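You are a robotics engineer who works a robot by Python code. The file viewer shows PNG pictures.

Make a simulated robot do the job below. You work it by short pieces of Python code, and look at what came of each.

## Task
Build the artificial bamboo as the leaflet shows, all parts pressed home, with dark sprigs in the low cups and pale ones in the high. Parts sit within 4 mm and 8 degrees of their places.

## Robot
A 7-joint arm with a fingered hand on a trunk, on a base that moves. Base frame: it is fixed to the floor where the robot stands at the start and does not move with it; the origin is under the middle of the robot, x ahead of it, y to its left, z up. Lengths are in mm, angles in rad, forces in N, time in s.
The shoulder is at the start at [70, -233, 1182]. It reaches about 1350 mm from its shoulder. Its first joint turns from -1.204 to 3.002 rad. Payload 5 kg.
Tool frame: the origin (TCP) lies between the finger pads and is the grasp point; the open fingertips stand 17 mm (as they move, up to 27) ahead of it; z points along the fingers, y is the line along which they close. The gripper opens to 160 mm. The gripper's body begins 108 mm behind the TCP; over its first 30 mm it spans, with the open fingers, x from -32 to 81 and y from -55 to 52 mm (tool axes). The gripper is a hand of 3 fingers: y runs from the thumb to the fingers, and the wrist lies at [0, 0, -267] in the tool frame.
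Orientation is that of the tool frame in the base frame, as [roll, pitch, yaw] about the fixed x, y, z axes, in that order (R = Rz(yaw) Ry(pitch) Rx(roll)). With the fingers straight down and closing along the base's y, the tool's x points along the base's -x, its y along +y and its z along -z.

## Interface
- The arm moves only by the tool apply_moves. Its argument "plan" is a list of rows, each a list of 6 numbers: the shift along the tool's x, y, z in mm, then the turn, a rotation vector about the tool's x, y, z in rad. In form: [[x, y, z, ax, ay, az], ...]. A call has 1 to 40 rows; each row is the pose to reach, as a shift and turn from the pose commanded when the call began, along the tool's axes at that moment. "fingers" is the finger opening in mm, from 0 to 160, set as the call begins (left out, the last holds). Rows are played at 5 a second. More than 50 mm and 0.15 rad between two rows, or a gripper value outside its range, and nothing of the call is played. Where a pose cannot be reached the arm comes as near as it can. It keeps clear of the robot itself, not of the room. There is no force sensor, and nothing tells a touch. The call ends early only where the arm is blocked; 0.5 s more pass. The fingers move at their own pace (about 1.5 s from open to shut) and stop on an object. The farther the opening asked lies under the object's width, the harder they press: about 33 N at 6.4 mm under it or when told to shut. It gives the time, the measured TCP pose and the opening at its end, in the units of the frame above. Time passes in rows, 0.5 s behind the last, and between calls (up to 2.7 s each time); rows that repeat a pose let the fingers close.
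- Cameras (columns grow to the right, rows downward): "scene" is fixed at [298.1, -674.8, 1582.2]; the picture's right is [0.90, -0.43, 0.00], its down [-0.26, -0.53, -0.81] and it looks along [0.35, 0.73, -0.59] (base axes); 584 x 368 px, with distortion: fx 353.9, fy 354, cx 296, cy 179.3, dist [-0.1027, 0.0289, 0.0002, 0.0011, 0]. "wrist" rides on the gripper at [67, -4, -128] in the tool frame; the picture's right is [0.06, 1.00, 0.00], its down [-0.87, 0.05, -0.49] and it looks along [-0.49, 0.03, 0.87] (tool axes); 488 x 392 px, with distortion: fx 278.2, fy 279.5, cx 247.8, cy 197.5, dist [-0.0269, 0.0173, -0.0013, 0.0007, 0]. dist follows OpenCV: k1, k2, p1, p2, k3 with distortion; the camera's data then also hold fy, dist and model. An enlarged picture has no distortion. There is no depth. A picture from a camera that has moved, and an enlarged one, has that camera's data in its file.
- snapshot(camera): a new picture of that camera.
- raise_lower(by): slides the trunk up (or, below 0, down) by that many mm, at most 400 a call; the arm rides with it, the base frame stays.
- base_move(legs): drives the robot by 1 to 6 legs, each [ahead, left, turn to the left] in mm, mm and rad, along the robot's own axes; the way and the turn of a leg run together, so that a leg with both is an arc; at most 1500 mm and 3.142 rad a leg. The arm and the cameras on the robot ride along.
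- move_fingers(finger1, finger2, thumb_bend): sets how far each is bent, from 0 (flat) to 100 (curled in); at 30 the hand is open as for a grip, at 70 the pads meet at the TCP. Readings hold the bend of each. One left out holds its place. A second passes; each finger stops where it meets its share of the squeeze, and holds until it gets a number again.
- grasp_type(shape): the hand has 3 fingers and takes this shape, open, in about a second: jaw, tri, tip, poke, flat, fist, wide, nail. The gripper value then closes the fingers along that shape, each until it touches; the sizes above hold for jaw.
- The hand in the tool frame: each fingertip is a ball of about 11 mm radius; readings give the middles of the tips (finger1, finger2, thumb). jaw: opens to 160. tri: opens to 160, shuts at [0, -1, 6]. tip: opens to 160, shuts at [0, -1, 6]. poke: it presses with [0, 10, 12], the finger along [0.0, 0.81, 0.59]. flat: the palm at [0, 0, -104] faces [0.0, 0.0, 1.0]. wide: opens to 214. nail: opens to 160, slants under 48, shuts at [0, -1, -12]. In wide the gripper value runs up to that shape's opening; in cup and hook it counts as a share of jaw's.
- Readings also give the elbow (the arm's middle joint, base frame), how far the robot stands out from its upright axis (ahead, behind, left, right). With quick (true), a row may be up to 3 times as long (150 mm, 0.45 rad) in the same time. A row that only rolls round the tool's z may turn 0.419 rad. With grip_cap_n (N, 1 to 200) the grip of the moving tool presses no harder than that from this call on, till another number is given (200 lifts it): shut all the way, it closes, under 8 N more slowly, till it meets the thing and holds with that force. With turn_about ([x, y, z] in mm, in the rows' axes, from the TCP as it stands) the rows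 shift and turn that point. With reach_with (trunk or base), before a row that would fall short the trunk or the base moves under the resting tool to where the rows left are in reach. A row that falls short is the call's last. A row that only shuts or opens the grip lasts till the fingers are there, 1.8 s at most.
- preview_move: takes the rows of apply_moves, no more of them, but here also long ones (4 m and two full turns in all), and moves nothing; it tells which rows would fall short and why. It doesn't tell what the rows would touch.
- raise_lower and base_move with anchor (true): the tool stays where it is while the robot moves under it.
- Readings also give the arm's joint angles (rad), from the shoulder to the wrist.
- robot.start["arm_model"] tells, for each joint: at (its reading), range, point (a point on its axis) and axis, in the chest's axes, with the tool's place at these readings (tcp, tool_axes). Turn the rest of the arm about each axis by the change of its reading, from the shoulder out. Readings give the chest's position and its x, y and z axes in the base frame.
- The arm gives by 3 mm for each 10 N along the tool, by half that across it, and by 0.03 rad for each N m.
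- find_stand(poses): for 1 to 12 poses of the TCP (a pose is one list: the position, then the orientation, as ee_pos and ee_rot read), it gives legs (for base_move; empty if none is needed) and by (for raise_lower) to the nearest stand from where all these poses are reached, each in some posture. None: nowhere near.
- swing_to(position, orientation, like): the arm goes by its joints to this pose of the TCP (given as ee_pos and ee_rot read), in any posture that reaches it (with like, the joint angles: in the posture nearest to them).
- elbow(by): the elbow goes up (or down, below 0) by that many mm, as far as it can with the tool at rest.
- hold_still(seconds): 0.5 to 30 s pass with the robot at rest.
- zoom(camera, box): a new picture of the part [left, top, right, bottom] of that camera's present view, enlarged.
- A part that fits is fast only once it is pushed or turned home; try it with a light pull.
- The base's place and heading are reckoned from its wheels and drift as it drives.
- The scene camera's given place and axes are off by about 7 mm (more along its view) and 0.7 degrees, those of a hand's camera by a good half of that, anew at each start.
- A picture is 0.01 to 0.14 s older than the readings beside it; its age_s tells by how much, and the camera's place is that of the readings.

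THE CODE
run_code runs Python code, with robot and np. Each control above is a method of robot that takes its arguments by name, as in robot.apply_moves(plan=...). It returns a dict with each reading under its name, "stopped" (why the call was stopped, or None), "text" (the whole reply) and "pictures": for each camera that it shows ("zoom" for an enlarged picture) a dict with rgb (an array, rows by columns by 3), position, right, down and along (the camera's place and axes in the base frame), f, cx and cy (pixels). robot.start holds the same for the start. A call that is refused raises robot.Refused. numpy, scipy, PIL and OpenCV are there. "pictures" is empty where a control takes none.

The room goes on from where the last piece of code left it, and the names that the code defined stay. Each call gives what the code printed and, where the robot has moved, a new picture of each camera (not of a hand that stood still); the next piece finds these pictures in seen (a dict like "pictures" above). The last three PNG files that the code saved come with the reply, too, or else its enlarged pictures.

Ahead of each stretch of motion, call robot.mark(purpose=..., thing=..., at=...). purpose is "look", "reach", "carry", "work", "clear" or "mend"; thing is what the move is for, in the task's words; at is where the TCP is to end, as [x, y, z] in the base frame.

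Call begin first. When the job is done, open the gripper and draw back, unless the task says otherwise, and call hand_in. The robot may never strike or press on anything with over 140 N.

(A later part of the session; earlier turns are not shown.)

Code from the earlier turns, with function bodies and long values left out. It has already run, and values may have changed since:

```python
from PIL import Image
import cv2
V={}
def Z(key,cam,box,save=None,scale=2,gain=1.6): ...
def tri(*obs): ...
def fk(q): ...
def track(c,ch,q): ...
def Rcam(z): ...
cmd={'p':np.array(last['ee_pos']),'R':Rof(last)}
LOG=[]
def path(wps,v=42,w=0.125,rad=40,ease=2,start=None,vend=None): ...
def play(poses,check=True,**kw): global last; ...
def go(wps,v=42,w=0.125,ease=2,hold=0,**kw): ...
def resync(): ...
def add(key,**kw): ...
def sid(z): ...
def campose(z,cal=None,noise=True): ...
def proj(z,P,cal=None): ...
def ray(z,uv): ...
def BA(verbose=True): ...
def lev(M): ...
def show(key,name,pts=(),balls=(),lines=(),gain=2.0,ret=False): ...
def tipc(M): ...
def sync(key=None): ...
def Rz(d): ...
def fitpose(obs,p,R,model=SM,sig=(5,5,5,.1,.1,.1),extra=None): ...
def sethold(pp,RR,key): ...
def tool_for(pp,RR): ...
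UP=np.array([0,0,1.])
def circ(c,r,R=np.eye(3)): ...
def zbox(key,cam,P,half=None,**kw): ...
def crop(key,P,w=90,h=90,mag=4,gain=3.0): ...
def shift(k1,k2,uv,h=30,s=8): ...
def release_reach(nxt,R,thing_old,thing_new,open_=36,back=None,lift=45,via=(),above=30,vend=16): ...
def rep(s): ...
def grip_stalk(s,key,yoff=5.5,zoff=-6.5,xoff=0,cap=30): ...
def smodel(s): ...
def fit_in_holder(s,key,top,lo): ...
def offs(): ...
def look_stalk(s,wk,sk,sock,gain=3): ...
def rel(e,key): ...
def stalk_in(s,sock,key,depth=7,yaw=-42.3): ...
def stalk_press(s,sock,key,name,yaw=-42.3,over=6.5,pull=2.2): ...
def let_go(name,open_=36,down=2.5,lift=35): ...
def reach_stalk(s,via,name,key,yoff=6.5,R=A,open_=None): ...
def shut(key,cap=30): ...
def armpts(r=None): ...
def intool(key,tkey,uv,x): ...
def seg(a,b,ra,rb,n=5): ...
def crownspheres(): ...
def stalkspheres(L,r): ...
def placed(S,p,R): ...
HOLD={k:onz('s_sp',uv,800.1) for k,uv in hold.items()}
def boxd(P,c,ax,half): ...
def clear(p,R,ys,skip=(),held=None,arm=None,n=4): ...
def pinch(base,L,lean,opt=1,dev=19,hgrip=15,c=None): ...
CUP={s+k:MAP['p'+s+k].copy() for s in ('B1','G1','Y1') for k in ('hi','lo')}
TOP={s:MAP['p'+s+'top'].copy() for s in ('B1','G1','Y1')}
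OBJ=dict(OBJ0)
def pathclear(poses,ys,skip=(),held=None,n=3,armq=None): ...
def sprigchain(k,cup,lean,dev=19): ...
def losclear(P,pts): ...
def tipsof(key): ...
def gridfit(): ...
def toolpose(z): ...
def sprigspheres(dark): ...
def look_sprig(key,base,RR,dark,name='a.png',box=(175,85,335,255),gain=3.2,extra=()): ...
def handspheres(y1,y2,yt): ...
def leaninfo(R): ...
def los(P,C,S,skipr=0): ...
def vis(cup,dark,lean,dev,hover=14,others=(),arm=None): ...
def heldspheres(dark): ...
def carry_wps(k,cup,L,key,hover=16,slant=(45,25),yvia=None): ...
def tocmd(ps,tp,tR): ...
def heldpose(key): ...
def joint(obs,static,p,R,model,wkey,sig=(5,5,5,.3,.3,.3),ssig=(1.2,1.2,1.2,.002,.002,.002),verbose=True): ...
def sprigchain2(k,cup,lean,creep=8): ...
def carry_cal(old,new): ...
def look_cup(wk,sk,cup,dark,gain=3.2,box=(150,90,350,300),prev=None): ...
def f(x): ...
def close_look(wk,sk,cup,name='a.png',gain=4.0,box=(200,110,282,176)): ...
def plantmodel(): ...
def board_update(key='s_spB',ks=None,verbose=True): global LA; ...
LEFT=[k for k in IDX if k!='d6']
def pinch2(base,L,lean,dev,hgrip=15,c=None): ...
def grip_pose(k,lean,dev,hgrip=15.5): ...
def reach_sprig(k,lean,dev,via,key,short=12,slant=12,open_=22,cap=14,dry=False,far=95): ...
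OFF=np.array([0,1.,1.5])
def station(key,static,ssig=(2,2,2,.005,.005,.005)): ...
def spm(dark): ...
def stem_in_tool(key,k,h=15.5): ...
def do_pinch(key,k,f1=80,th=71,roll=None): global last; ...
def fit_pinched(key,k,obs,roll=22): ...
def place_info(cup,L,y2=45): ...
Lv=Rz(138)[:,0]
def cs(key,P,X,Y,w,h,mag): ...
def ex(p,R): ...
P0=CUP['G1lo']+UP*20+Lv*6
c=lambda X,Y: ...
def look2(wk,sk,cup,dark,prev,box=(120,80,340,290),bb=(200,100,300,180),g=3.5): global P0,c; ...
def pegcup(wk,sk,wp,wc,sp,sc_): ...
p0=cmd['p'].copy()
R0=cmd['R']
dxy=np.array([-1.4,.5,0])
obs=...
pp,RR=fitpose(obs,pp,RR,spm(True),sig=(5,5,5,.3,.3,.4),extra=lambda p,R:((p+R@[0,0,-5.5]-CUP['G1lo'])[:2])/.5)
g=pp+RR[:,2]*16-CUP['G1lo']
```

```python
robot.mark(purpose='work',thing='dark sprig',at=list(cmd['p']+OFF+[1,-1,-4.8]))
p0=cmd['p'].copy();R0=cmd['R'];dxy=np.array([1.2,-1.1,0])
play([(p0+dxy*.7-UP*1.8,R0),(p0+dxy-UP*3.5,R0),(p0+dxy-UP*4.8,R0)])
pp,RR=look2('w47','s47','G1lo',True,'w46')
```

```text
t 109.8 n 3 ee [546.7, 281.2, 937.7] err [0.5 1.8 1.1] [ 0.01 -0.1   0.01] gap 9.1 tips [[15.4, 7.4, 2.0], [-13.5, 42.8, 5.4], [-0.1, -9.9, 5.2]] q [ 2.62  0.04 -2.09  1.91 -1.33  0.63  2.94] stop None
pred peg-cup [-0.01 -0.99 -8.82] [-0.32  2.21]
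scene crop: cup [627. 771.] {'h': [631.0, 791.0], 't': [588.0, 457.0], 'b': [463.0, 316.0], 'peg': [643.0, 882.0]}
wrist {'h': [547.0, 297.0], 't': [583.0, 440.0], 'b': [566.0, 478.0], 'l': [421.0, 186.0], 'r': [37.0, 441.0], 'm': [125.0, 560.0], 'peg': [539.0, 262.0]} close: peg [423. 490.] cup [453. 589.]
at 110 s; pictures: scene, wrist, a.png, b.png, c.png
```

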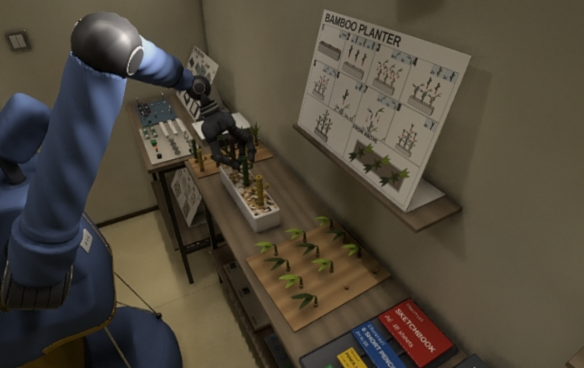

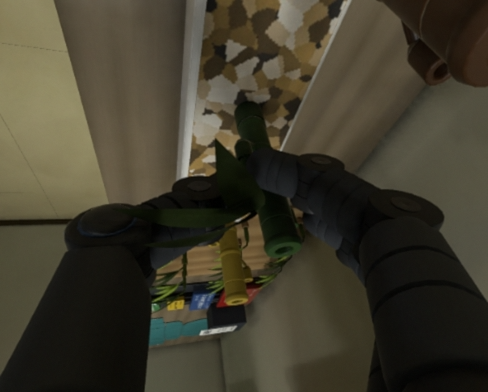

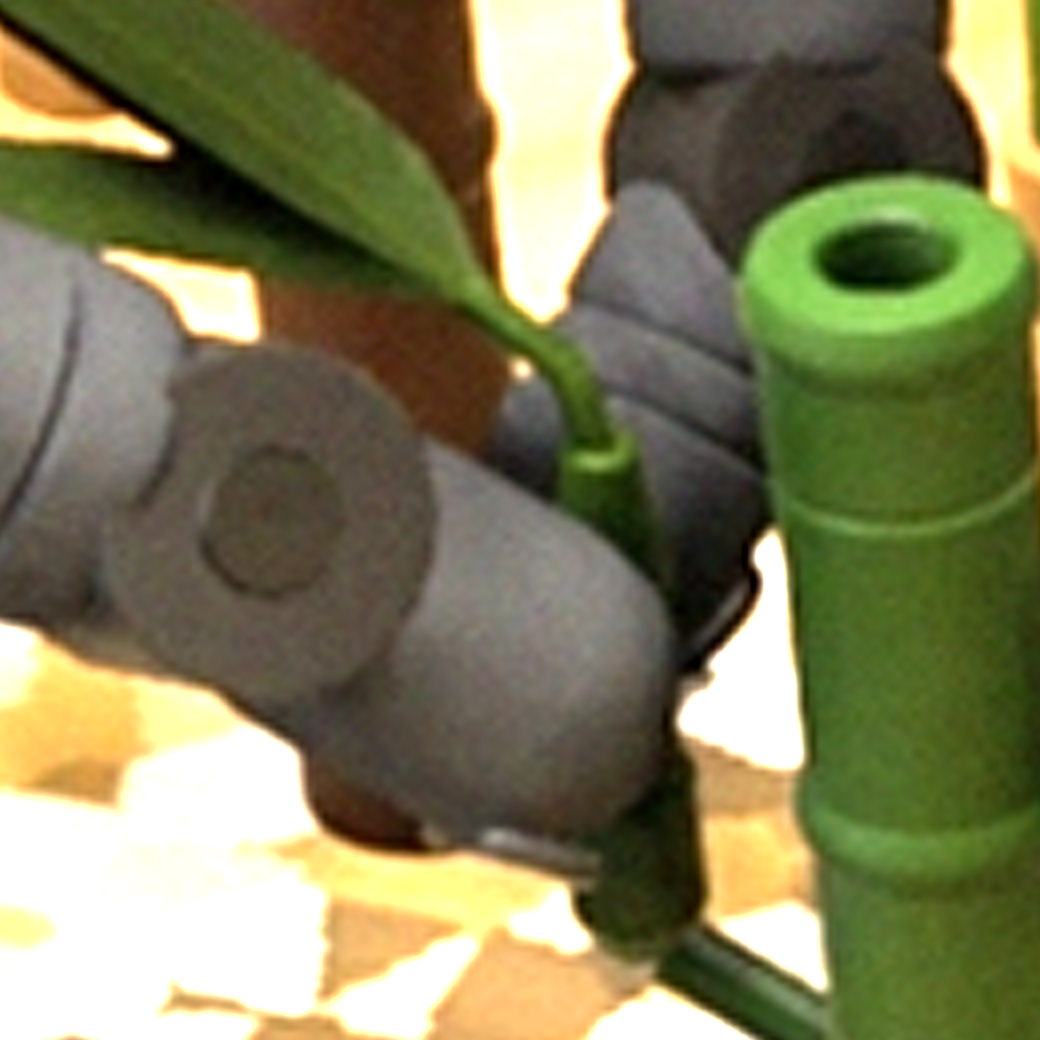

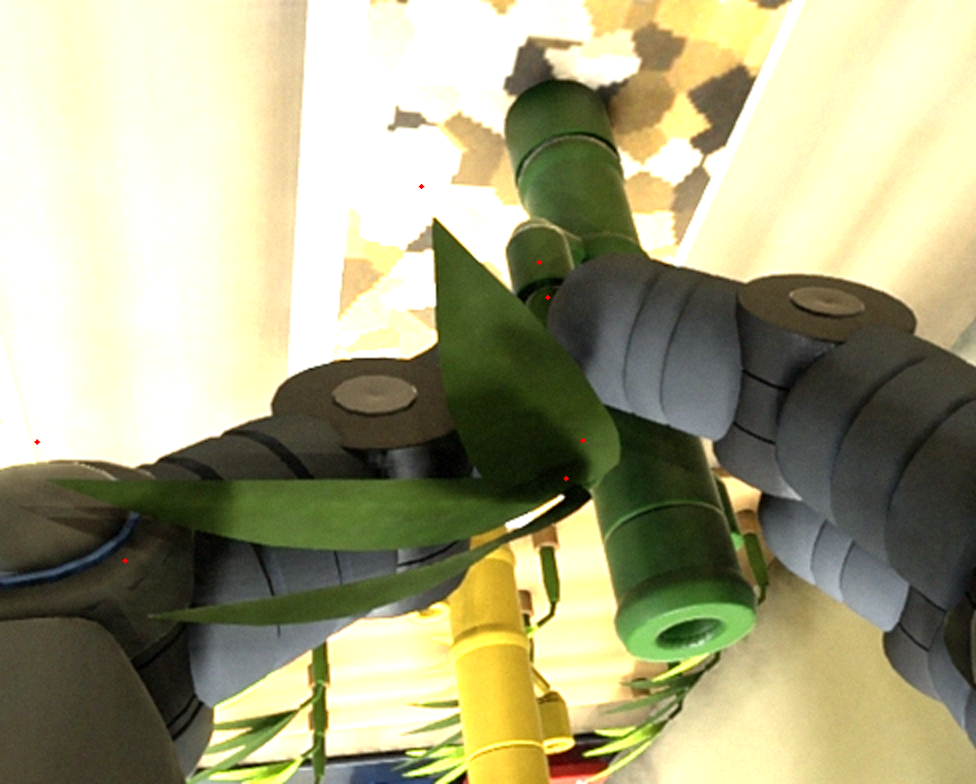

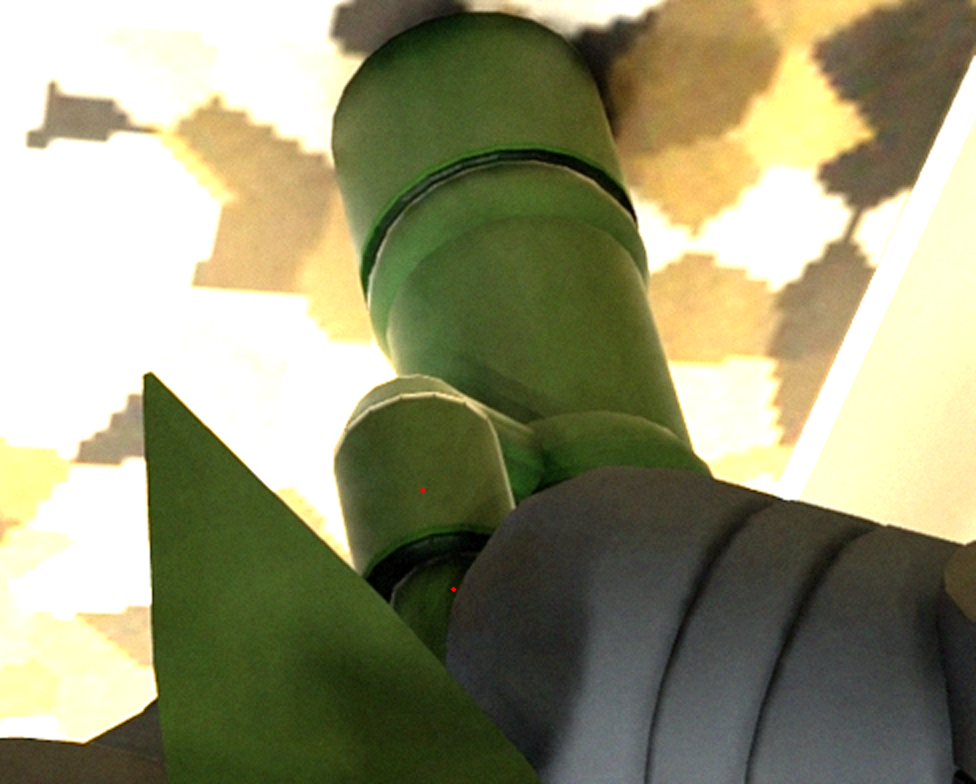

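```python
station('w47',[('w47',np.array([564.6,269.3,965.5]),(686,630)),('w47b',CUP['G1lo'],(441,583),4)],ssig=(1.5,1.5,1.5,.002,.002,.002))
obs=[('w47','l',(433,216),4),('w47','r',(48,481),4),('w47','m',(150,616),4),('s47','t',c(596,452),1),('s47','b',c(470,295),2.5)]
pp,RR=fitpose(obs,pp,RR,spm(True),sig=(5,5,5,.3,.3,.4),extra=lambda p,R:((p+R@[0,0,-5.5]-CUP['G1lo'])[:2])/.5);print('base-cup',pp-CUP['G1lo'])
print((proj('s47',CUP['G1lo']+UP*27.1)-proj('s47',P0))*4+520)
def same(k1,k2,P,h=6,s=4): return shift(k1,k2,proj(k1,P),h,s)
for P in (TOP['G1']-UP*3,CUP['G1hi']-UP*3,TOP['G1']-UP*40,TOP['Y1']-UP*3): print(same('s43','s47',P,10))
```

```text
cam [ 0.07 -0.88  0.96] [-0.03  0.01  0.01] [0.3, -0.1, -0.4, 0.3]
fit [547.05 285.09 917.76] tilt [2.17 1.2 ] yaw 139.4 sd [0.27 0.44 0.33] [0.38 0.36 0.4 ] res [-0.  -0.3 -1.4 -0.7  0.3  0.5  1.  -0.6  1.1  0.9 -0.9 -0.1]
base-cup [-0.25  0.09 -1.04]
[590.9  444.13]
(array([0.13, 1.75]), 0.98)
(array([-0.12,  2.17]), 0.98)
None
(array([-0.04,  2.18]), 1.0)
at 110 s; pictures: none, as the robot has not moved
```

```python
p0=cmd['p'].copy();R0=cmd['R']
play([(p0-UP*1.6+[-.2,0,0],R0)])
pp,RR=look2('w48','s48','G1lo',True,'w47')
for P in (TOP['G1']-UP*3,CUP['G1hi']-UP*3,TOP['Y1']-UP*3,CUP['G1lo']+UP*36+Lv*6,CUP['G1lo']+UP*18+[-14,-14,0]): print(same('s47','s48',P,10))
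```

```text
t 110.2 n 1 ee [546.3, 281.3, 936.7] err [0.3 1.9 1.7] [ 0.01 -0.1   0.01] gap 9.1 tips [[15.4, 7.4, 2.0], [-13.5, 42.8, 5.4], [-0.1, -9.9, 5.2]] q [ 2.62  0.04 -2.09  1.91 -1.33  0.63  2.94] stop None
pred peg-cup [ 1.   -2.17 -9.04] [-0.29  2.19]
scene crop: cup [627. 771.] {'h': [651.0, 798.0], 't': [608.0, 465.0], 'b': [483.0, 323.0], 'peg': [663.0, 890.0]}
wrist {'h': [547.0, 297.0], 't': [583.0, 440.0], 'b': [566.0, 478.0], 'l': [421.0, 186.0], 'r': [37.0, 442.0], 'm': [125.0, 560.0], 'peg': [539.0, 262.0]} close: peg [423. 490.] cup [443. 576.]
(array([-0.11,  0.05]), 1.0)
(array([-0.34,  0.1 ]), 0.99)
(array([-0.08, -0.02]), 1.0)
(array([0.07, 1.23]), 0.99)
(array([0.42, 0.83]), 0.96)
at 110 s; pictures: scene, wrist, a.png, b.png, c.png
```

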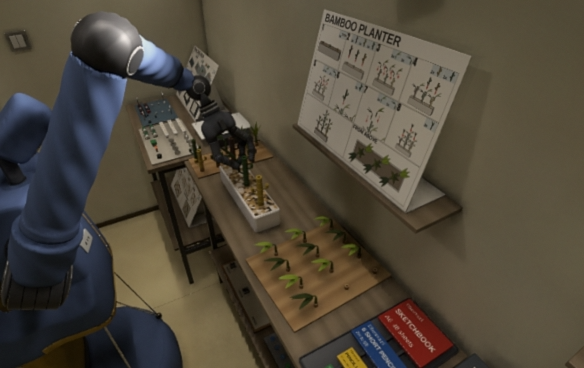

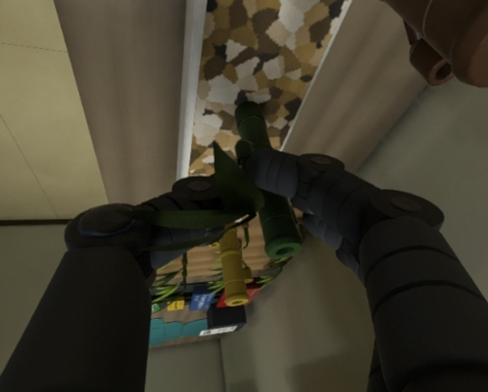

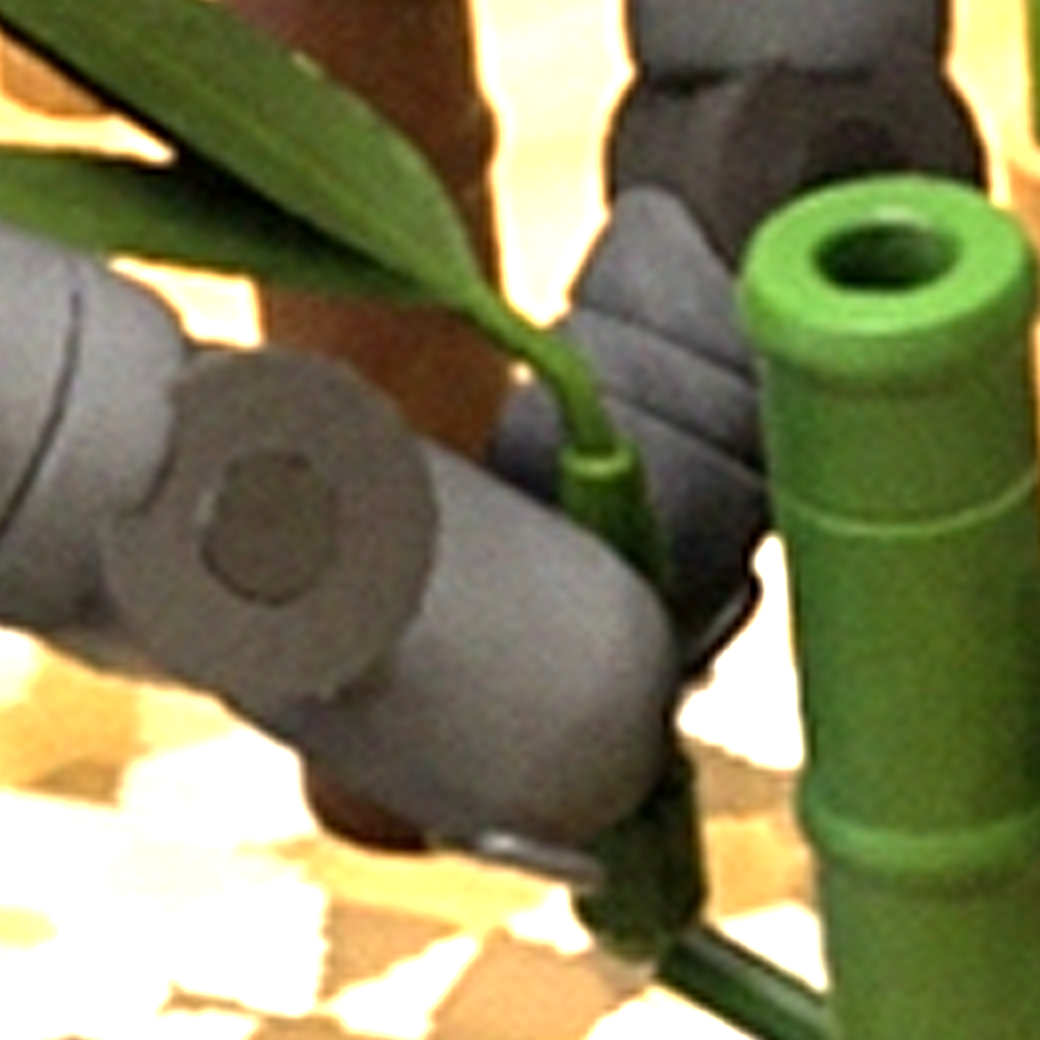

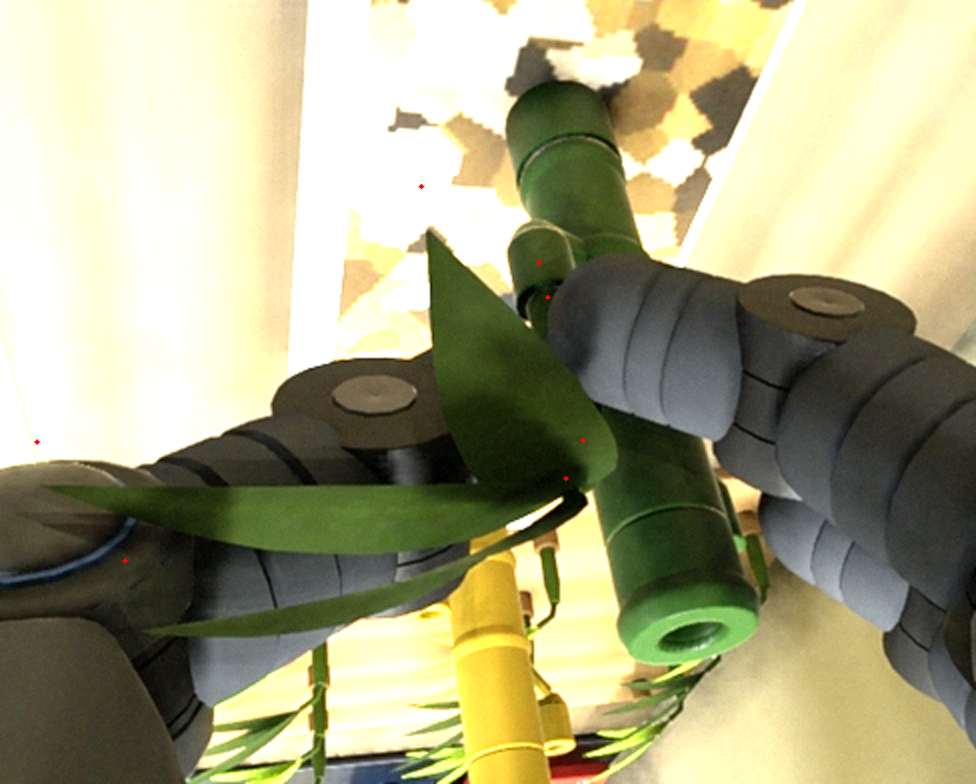

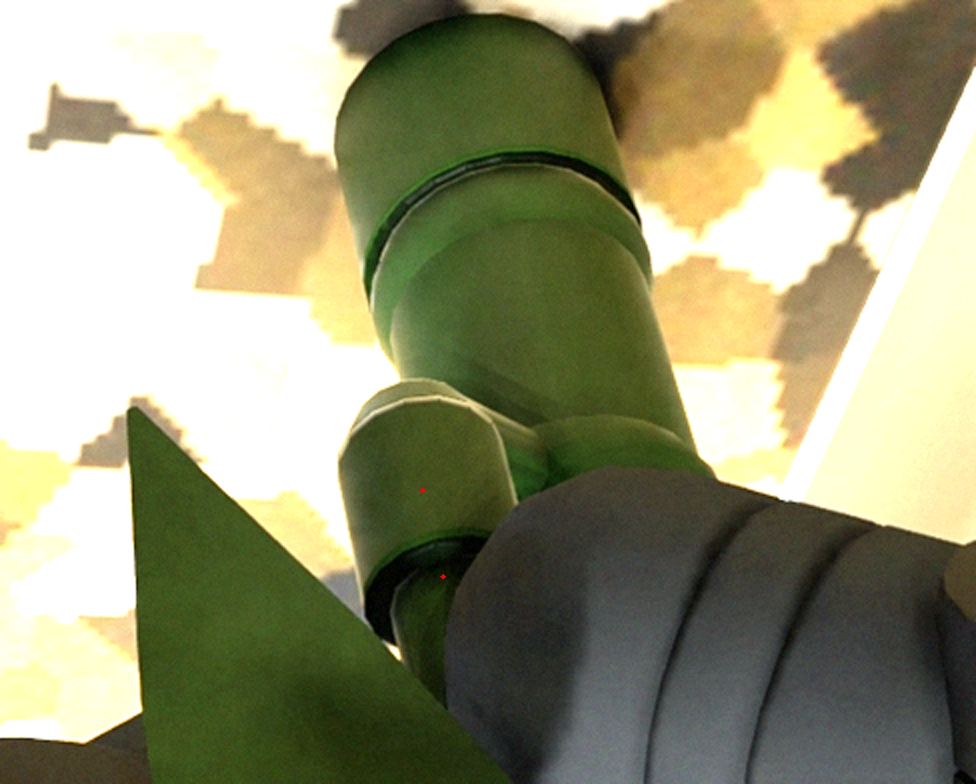

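```python
station('w48',[('w48',np.array([564.6,269.3,965.5]),(689,633)),('w48b',CUP['G1lo'],(444,588),4)],ssig=(1.5,1.5,1.5,.002,.002,.002))
obs=[('w48','l',(428,227),4),('w48','r',(44,486),4),('w48','m',(143,632),4),('s48','t',c(596,457),1),('s48','b',c(470,300),2.5)]
pp,RR=fitpose(obs,pp,RR,spm(True),sig=(5,5,5,.3,.3,.4),extra=lambda p,R:((p+R@[0,0,-5.5]-CUP['G1lo'])[:2])/.5);print('base-cup',pp-CUP['G1lo'])
print([k for k in V][-60:])
for i,(cm,r) in enumerate(LOG[-22:]): print(r['t'],cm['p'].round(1),r['ee_pos'],r['fingertips'][0])
```

```text
cam [ 0.   -0.63  0.32] [-0.01 -0.   -0.  ] [-0.1, -0.0, 0.1, 0.1]
fit [547.04 285.08 917.53] tilt [1.9  0.56] yaw 139.6 sd [0.27 0.44 0.33] [0.38 0.36 0.4 ] res [ 0.2 -0.2 -1.3 -0.3  0.1  0.3  1.  -0.5  1.1  1.  -0.9  0.1]
base-cup [-0.26  0.08 -1.27]
['w25', 'w26', 'w27', 's27', 'w27b', 'w28', 's28', 'w29', 's29', 'w29b', 'w30b', 's30', 'w30', 'w31b', 's31', 'w31', 'w32b', 's32', 'w32', 's33', 'w33', 's34', 'w34', 'w34b', 'w35', 's35', 'w36', 's36', 'w37', 's37', 's38', 's39', 'w39', 's40', 'w40', 's_spA', 's_spB', 'w41', 'w42', 'w42p', 's_full', 'w_full', 'w43', 's43', 'w43b', 'w44', 's44', 'w44b', 'w45', 's45', 'w45b', 'w46', 's46', 'w46b', 'w47', 's47', 'w47b', 'w48', 's48', 'w48b']
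60.1 [ 777.3 -191.2  820.5] [776.7, -189.3, 823.5] [15.9, 19.3, 5.5]
63.5 [ 759.3 -191.2  868.5] [759.3, -191.4, 869.7] [14.9, 5.3, 0.1]
71.5 [539.2 396.1 969. ] [538.7, 399.0, 970.0] [14.9, 5.3, 0.1]
75.6 [537.7 393.9 963.8] [537.7, 394.3, 964.0] [14.9, 5.3, 0.1]
76.9 [539.3 394.  954.8] [538.8, 393.9, 956.7] [14.9, 5.3, 0.1]
77.8 [539.3 394.  947.8] [538.6, 395.8, 951.4] [14.9, 5.3, 0.1]
78.5 [539.3 394.  952.8] [539.8, 395.9, 952.3] [14.9, 5.3, 0.1]
78.9 [539. 393. 951.] [539.0, 394.6, 952.9] [14.9, 5.3, 0.1]
83.7 [548.5 385.5 973. ] [548.3, 386.9, 973.9] [14.9, 39.5, 6.1]
85.8 [548.5 385.5 973. ] [548.4, 387.0, 974.0] [15.4, 11.3, 7.0]
87.4 [557.3 382.6 973.5] [556.7, 383.4, 974.3] [15.0, 8.8, 5.3]
88.8 [554.9 381.9 966.7] [554.4, 382.9, 971.7] [15.2, 8.6, 5.0]
89.7 [554.9 381.9 975.2] [555.2, 383.0, 973.0] [15.2, 8.6, 5.0]
91.1 [ 554.9  381.9 1018.2] [555.1, 383.7, 1019.3] [15.0, 30.7, 5.7]
96.4 [ 676.4 -202.6  832.4] [676.5, -201.5, 834.5] [14.7, 21.4, 6.5]
97.3 [ 677.3 -202.4  819.9] [676.7, -200.2, 821.8] [14.7, 21.4, 6.5]
105.3 [543.3 279.5 954.7] [544.7, 281.3, 955.7] [14.5, 8.5, 0.2]
106.3 [547.4 279.6 946.4] [546.4, 279.9, 947.4] [15.4, 7.4, 2.0]
107.7 [546.4 280.  946.9] [547.6, 281.3, 947.7] [15.4, 7.4, 2.0]
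108.8 [545.  280.5 941.4] [544.0, 281.5, 943.1] [15.4, 7.4, 2.0]
109.8 [546.2 279.4 936.6] [546.7, 281.2, 937.7] [15.4, 7.4, 2.0]
110.2 [546.  279.4 935. ] [546.3, 281.3, 936.7] [15.4, 7.4, 2.0]
at 110 s; pictures: none, as the robot has not moved
```

```python
print(CUP['B1lo'])
ims=[]
for k in ('s30','s31','s32','s33','s34','s40'):
    im=crop(k,CUP['B1lo']+UP*18+Lv*4,w=70,h=100,mag=5,gain=4.5).copy()
    Pc=CUP['B1lo']+UP*18+Lv*4
    for P in (CUP['B1lo'],CUP['B1lo']+UP*27.1):
        u=(proj(k,P)-proj(k,Pc))*2.5+[175,250];cv2.circle(im,(int(u[0]),int(u[1])),2,(255,0,0),-1)
    ims.append(im)
Image.fromarray(np.vstack([np.hstack(ims[:3]),np.hstack(ims[3:])])).save('a.png')
ims=[np.clip(cv2.resize(V[k]['rgb'],None,fx=1.2,fy=1.2,interpolation=cv2.INTER_CUBIC)*4.2,0,255).astype(np.uint8) for k in ('w30b','w31b','w32b','w34b')]
print([i.shape for i in ims])
Image.fromarray(np.vstack([np.hstack(ims[:2]),np.hstack(ims[2:])])).save('b.png')
```

```text
[541.5  400.58 932.84]
[(470, 586, 3), (470, 586, 3), (470, 586, 3), (470, 586, 3)]
at 110 s; pictures: a.png, b.png
```

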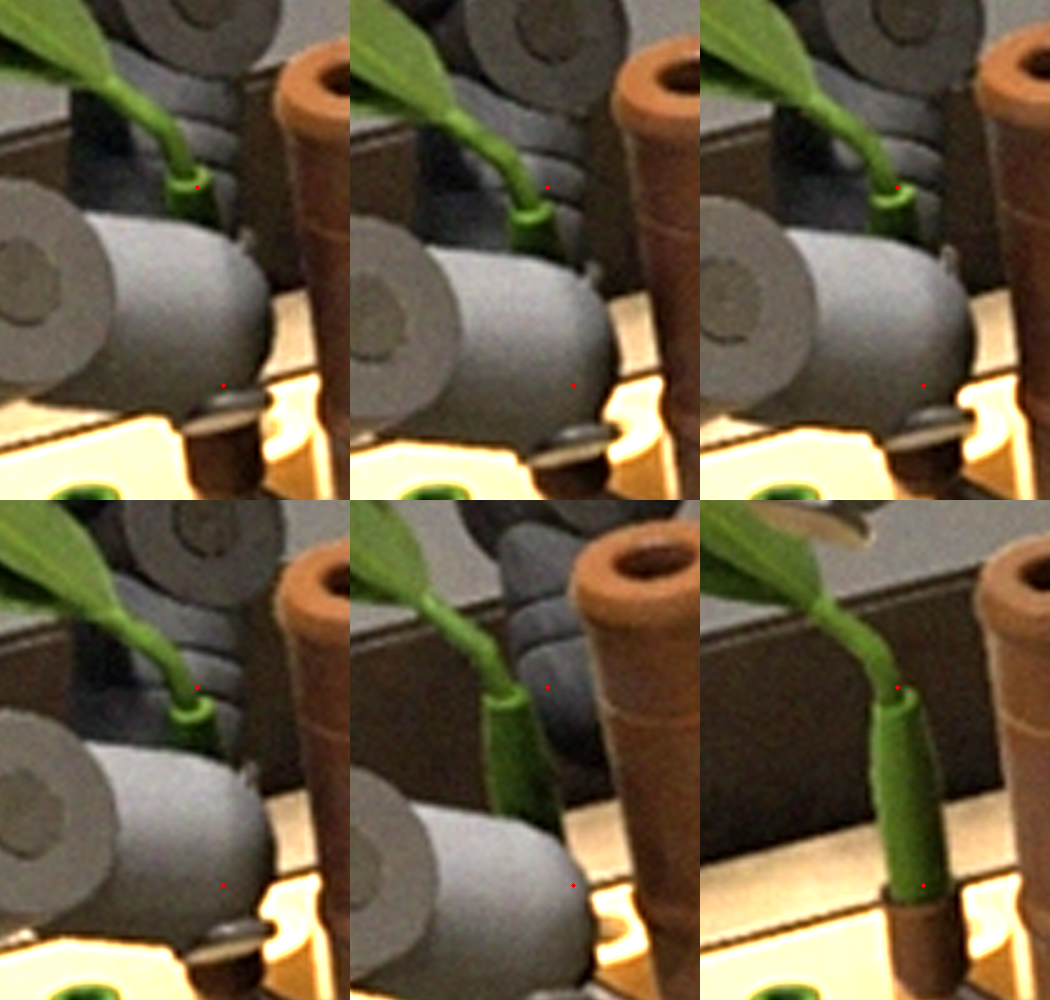

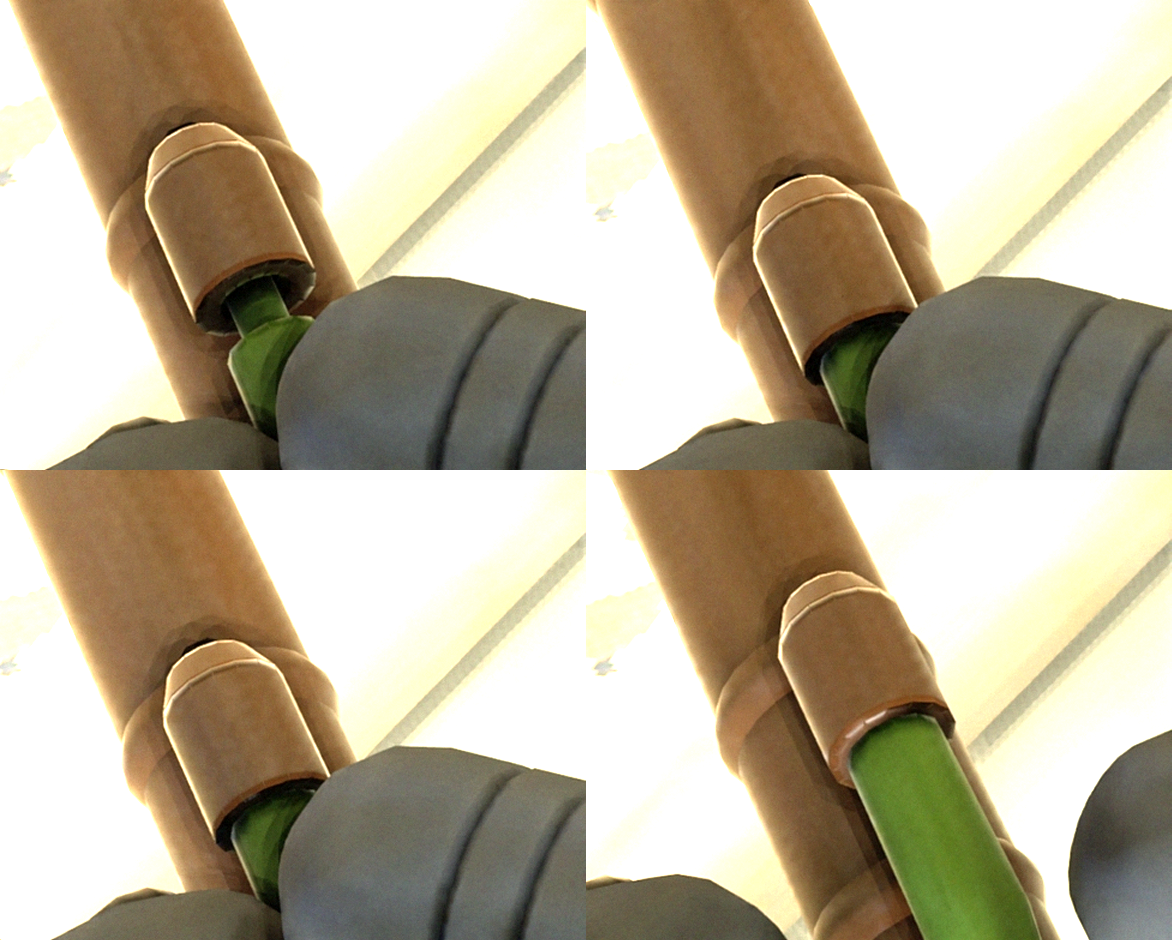

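```python
Z('w48c','wrist',[212,130,282,186])
show('w48c','a.png',lines=[circ(CUP['G1lo'],4.8,np.eye(3)),circ(CUP['G1lo'],3.2,np.eye(3)),circ(CUP['G1lo']-UP*10,4.8,np.eye(3))],gain=7)
show('w48c','b.png',gain=9)
```

```text
at 110 s; pictures: a.png, b.png
```

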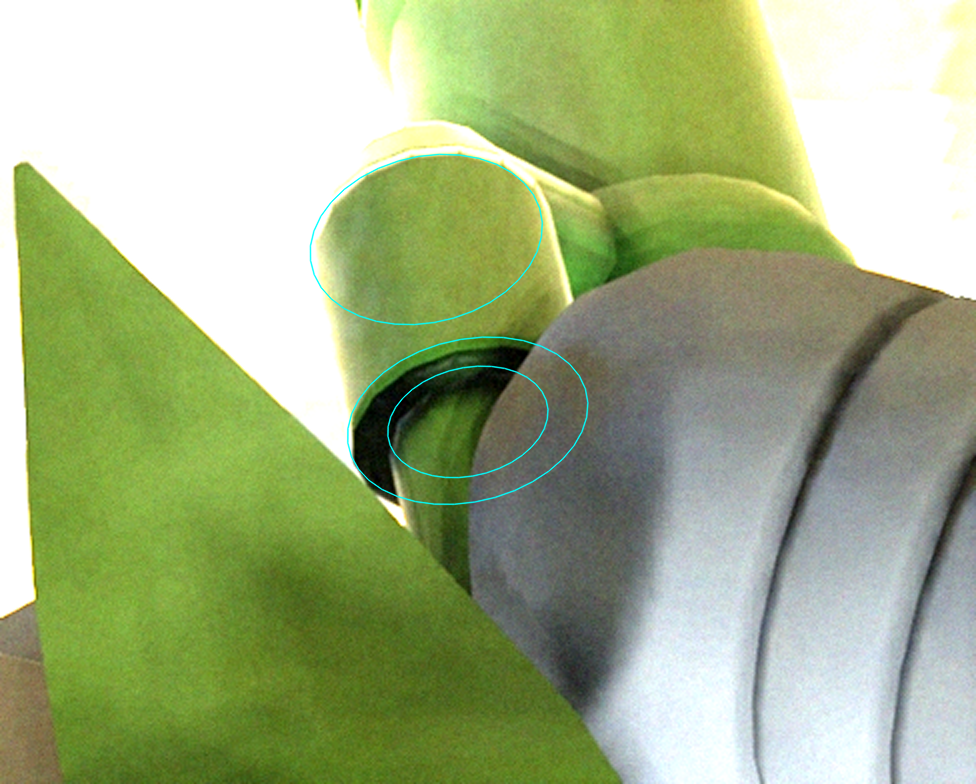

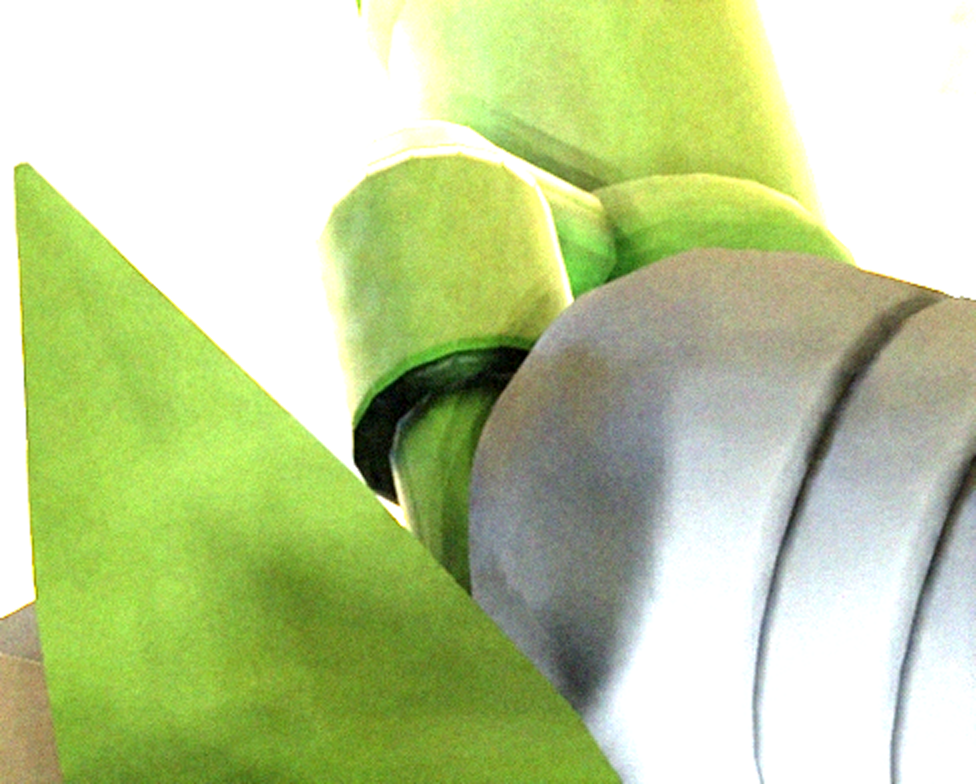

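```python
p0=cmd['p'].copy();R0=cmd['R']
play([(p0+[-.8,.8,-.3],R0),(p0+[-.9,.9,-1.5],R0)])
pp,RR=look2('w49','s49','G1lo',True,'w48')
for P in (TOP['G1']-UP*3,CUP['G1hi']-UP*3,TOP['Y1']-UP*3,CUP['G1lo']+UP*36+Lv*6,CUP['G1lo']+UP*18+[-14,-14,0]): print(same('s48','s49',P,10))
Z('w49c','wrist',[212,130,282,186]);show('w49c','c.png',gain=8)
```

```text
t 110.7 n 2 ee [545.0, 281.1, 938.0] err [-0.1  0.8  4.5] [-0.11 -0.07  0.04] gap 8.7 tips [[15.4, 7.4, 2.0], [-13.5, 42.8, 5.4], [-0.3, -10.5, 3.1]] q [ 2.62  0.04 -2.09  1.91 -1.33  0.62  2.94] stop None
pred peg-cup [  0.45  -1.5  -12.09] [-0.44  2.12]
scene crop: cup [627. 771.] {'h': [644.0, 831.0], 't': [601.0, 500.0], 'b': [475.0, 359.0], 'peg': [656.0, 923.0]}
wrist {'h': [547.0, 297.0], 't': [583.0, 440.0], 'b': [566.0, 478.0], 'l': [421.0, 186.0], 'r': [37.0, 442.0], 'm': [125.0, 560.0], 'peg': [539.0, 262.0]} close: peg [423. 490.] cup [458. 625.]
(array([-0.42, -0.19]), 0.99)
(array([-0.57, -0.16]), 0.98)
(array([-0.06, -0.03]), 1.0)
(array([-1.01,  1.88]), 0.96)
(array([-1.64,  1.31]), 0.96)
at 111 s; pictures: scene, wrist, a.png, b.png, c.png
```

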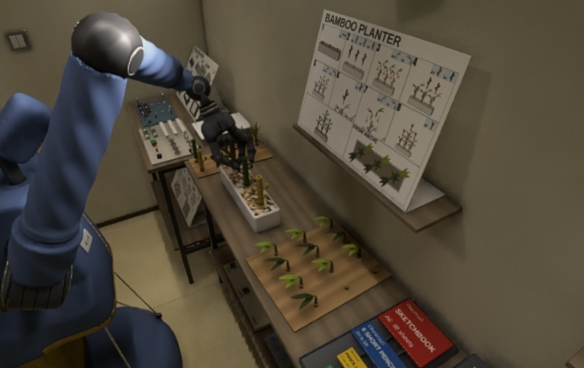

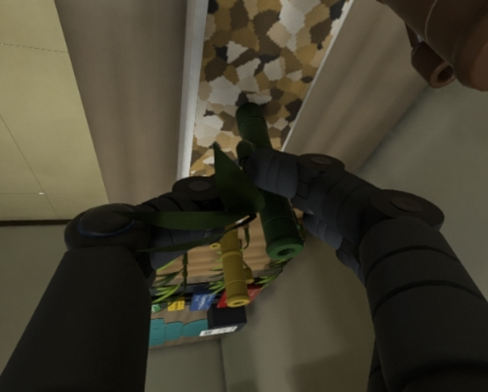

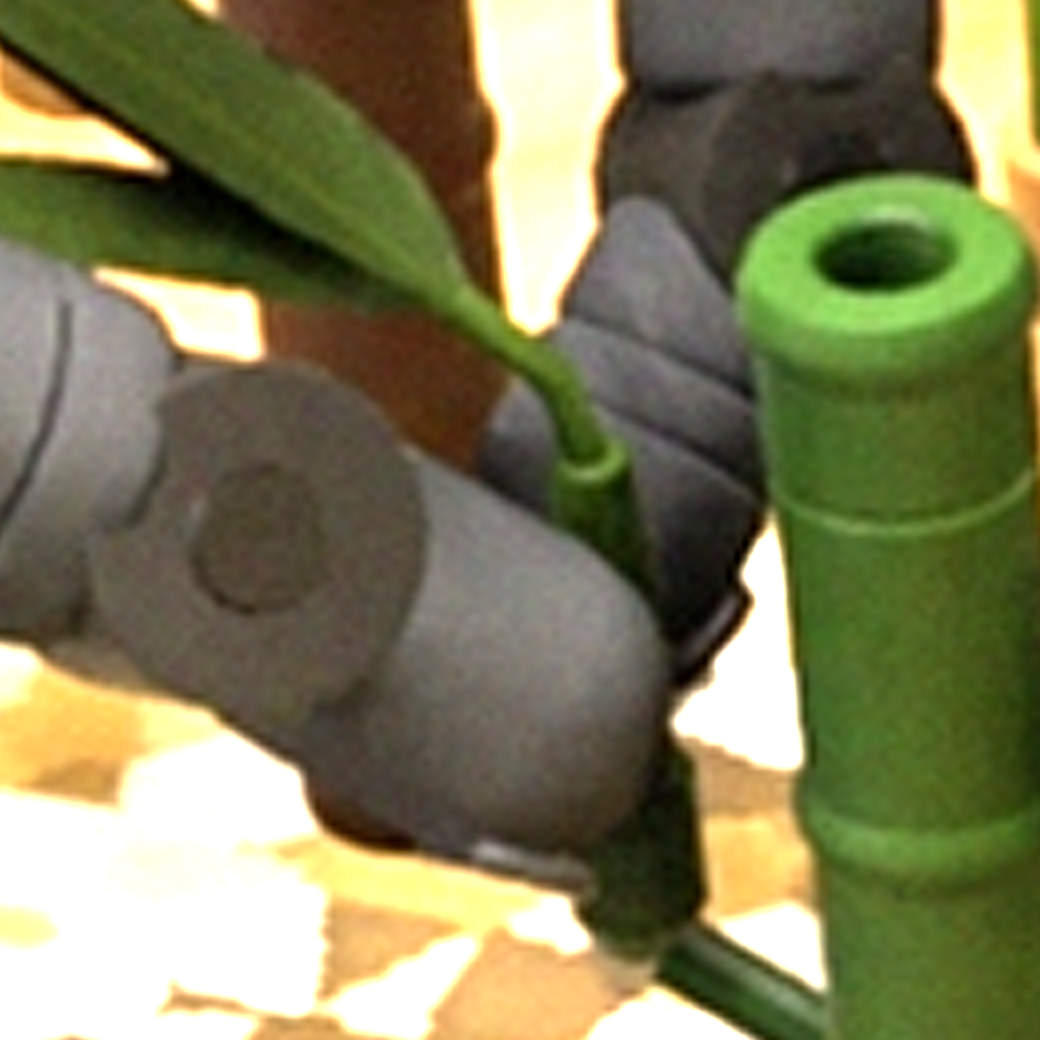

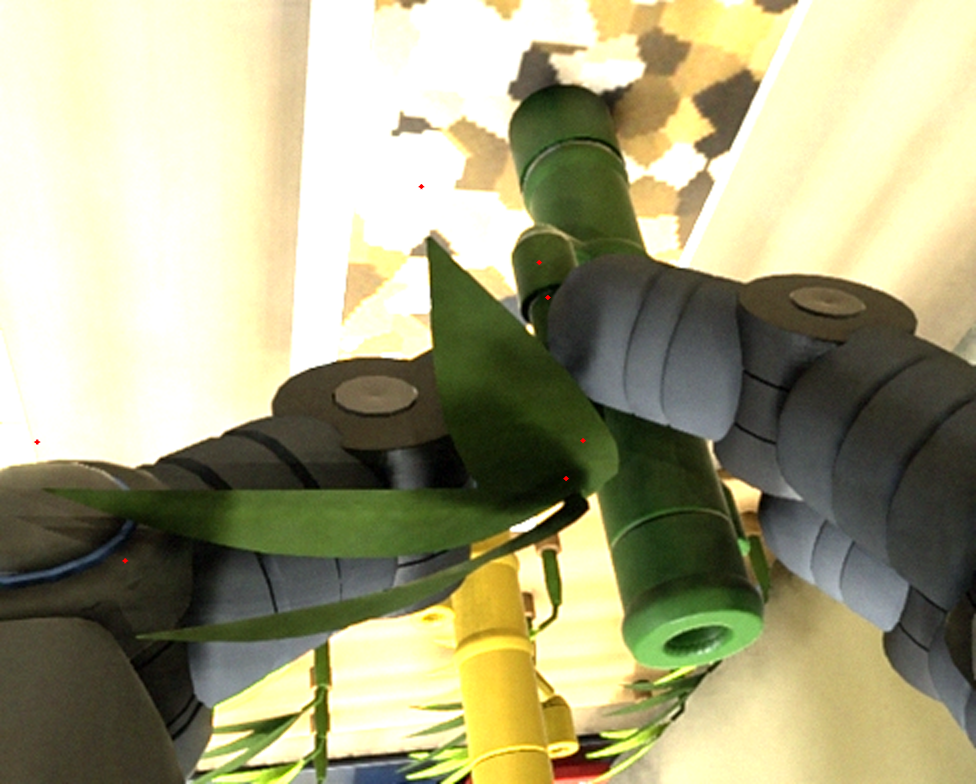

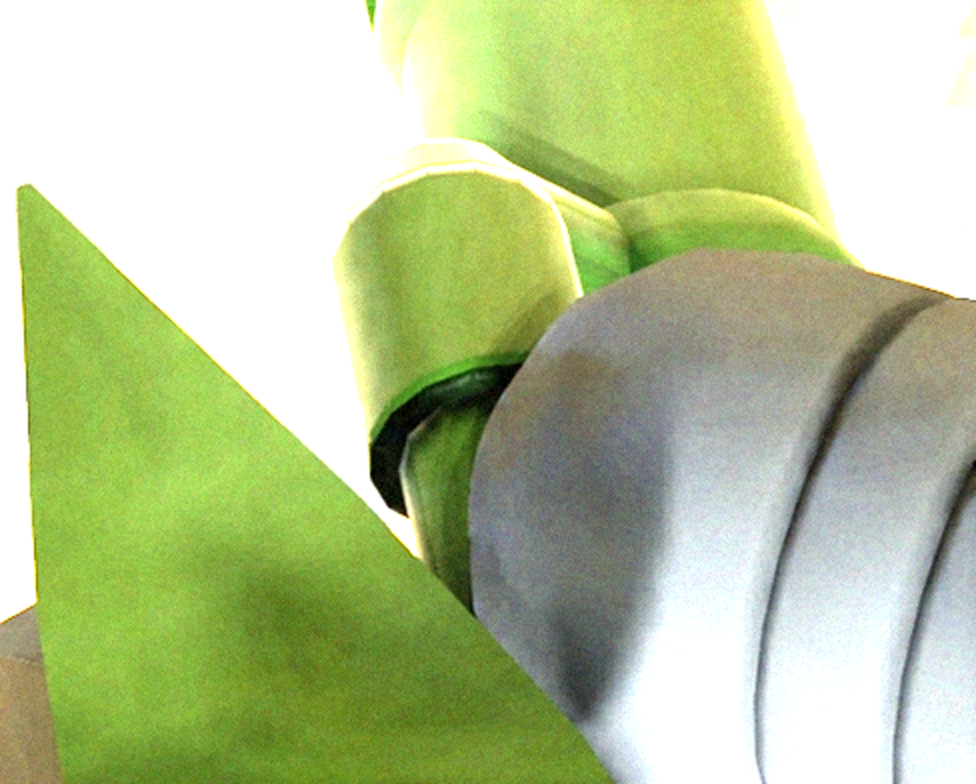

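```python
station('w49',[('w49',np.array([564.6,269.3,965.5]),(694,638)),('w49c',CUP['G1lo'],(486,437),4)],ssig=(2.5,2.5,2.5,.002,.002,.002))
obs=[('w49','l',(429,235),4),('w49','r',(43,489),4),('w49','m',(135,638),4),('s49','t',c(589,463),1),('s49','b',c(462,303),2.5)]
pp,RR=fitpose(obs,pp,RR,spm(True),sig=(5,5,5,.3,.3,.4),extra=lambda p,R:((p+R@[0,0,-5.5]-CUP['G1lo'])[:2])/.5);print('base-cup',pp-CUP['G1lo'])
def cw(k,P,w=60,mag=5,gain=6):
    z=V[k];sc=z['f']/278.2
    return crop(k,P,w=int(w*sc/3),h=int(w*sc/3),mag=1,gain=gain)
ims=[]
for k,P,g in (('w30b',CUP['B1lo'],5),('w31b',CUP['B1lo'],5),('w34b',CUP['B1lo'],5),('w46b',CUP['G1lo'],8),('w48c',CUP['G1lo'],8),('w49c',CUP['G1lo'],8)):
    z=V[k];sc=z['f']/278.2;print(k,ray(k,proj(k,P))[1])
    im=crop(k,P,w=int(32*sc),h=int(32*sc),mag=2,gain=g);ims.append(cv2.resize(im,(400,400),interpolation=cv2.INTER_CUBIC))
Image.fromarray(np.vstack([np.hstack(ims[:3]),np.hstack(ims[3:])])).save('a.png')
```

```text
cam [ 0.   -1.06  1.86] [-0.02  0.02  0.01] [0.5, -0.2, -0.4, 0.2]
fit [546.89 285.01 917.39] tilt [1.08 0.2 ] yaw 139.4 sd [0.27 0.44 0.33] [0.38 0.36 0.4 ] res [-0.  -0.3 -1.5 -0.7  0.4  0.5  1.2 -0.8  1.1  1.3 -1.  -0. ]
base-cup [-0.41  0.01 -1.41]
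w30b [ 0.71 -0.52 -0.47]
w31b [ 0.72 -0.54 -0.44]
w34b [ 0.72 -0.53 -0.45]
w46b [ 0.32 -0.67 -0.67]
w48c [ 0.32 -0.68 -0.66]
w49c [ 0.33 -0.68 -0.66]
at 111 s; pictures: a.png
```

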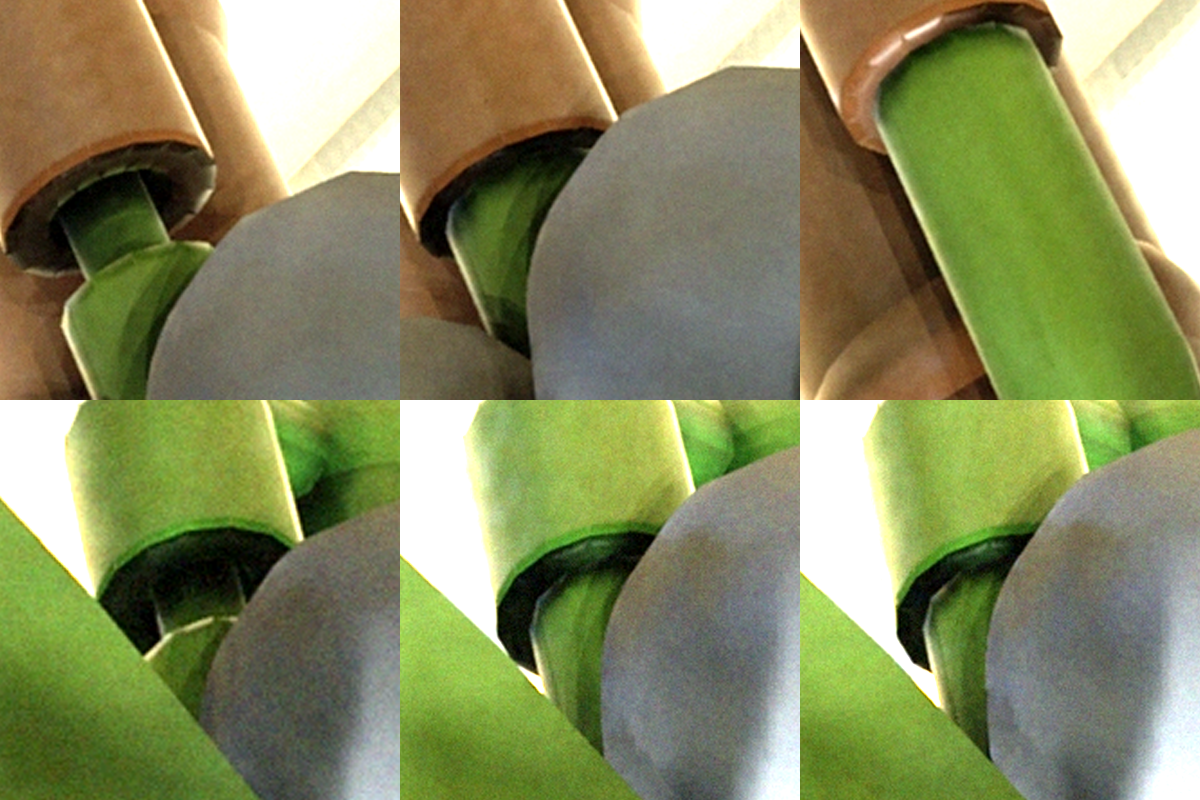

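```python
sethold(pp,RR,'w49');tp,tR=toolpose('w49')
OBJ['d5']=placed(sprigspheres(True)[3:],CUP['G1lo']-UP*.8,Rz(139.4))
print({k:HOLD[k].round(1).tolist() for k in LEFT})
for op in (24,40,60):
    y=11+op/2
    print(op,clear(tp,tR,(y,y,-y-1),n=4))
    for d in (UP,-tR[:,2],(UP-tR[:,2])/2):
        print('   ',d.round(2),pathclear([(tp+d*s,tR) for s in range(5,110,5)],(y,y,-y-1),n=4))
print(OBJ['d6'][:2],len(OBJ['d6']),len(OBJ['d5']))
```

```text
{'p1': [552.4, -8.0, 800.0], 'p2': [652.1, 2.9, 800.0], 'p3': [751.8, 13.8, 800.0], 'd1': [559.9, -75.6, 800.0], 'd2': [659.6, -64.7, 800.0], 'd3': [759.3, -53.7, 800.0], 'p4': [567.3, -143.2, 800.0], 'p5': [667.0, -132.2, 800.0], 'p6': [766.7, -121.3, 800.0], 'd4': [574.7, -210.7, 800.0]}
24 [(-12.0, 'f2', 'G1'), (5.3, 'th', 'd5'), (7.4, 'f1', 'G1'), (9.8, 'f1', 'd5')]
    [0. 0. 1.] [(-12.8, 'f2', 'G1'), (1.8, 'th', 'd5'), (7.2, 'f1', 'G1'), (9.9, 'f1', 'd5')]
    [-0.27  0.37  0.89] [(-14.0, 'f2', 'G1'), (-5.9, 'th', 'd5'), (8.3, 'f1', 'd5'), (9.2, 'f1', 'G1')]
    [-0.14  0.19  0.94] [(-14.1, 'f2', 'G1'), (-0.7, 'th', 'd5'), (8.3, 'f1', 'G1'), (9.7, 'f1', 'd5')]
40 [(-4.9, 'f2', 'G1'), (9.9, 'th', 'd5'), (11.0, 'f1', 'G1'), (17.5, 'f1', 'd5')]
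    [0. 0. 1.] [(-5.1, 'f2', 'G1'), (6.5, 'th', 'd5'), (10.8, 'f1', 'G1'), (17.7, 'f1', 'd5')]
    [-0.27  0.37  0.89] [(-6.7, 'f2', 'G1'), (-2.1, 'th', 'd5'), (12.4, 'f1', 'G1'), (16.3, 'f1', 'd5')]
    [-0.14  0.19  0.94] [(-6.4, 'f2', 'G1'), (3.7, 'th', 'd5'), (11.7, 'f1', 'G1'), (17.4, 'f1', 'd5')]
60 [(4.7, 'f2', 'G1'), (15.4, 'th', 'd5'), (17.4, 'f1', 'G1'), (26.1, 'palm', 'd5')]
    [0. 0. 1.] [(4.7, 'f2', 'G1'), (13.0, 'th', 'd5'), (17.2, 'f1', 'G1'), (27.4, 'f1', 'd5')]
    [-0.27  0.37  0.89] [(2.4, 'f2', 'G1'), (3.7, 'th', 'd5'), (18.2, 'f1', 'G1'), (26.3, 'f1', 'd5')]
    [-0.14  0.19  0.94] [(3.3, 'f2', 'G1'), (9.1, 'th', 'd5'), (17.8, 'f1', 'G1'), (27.1, 'f1', 'd5')]
[[541.29 400.35 934.7    3.5 ]
 [541.19 400.48 937.98   3.43]] 47 47
at 111 s; pictures: none, as the robot has not moved
```

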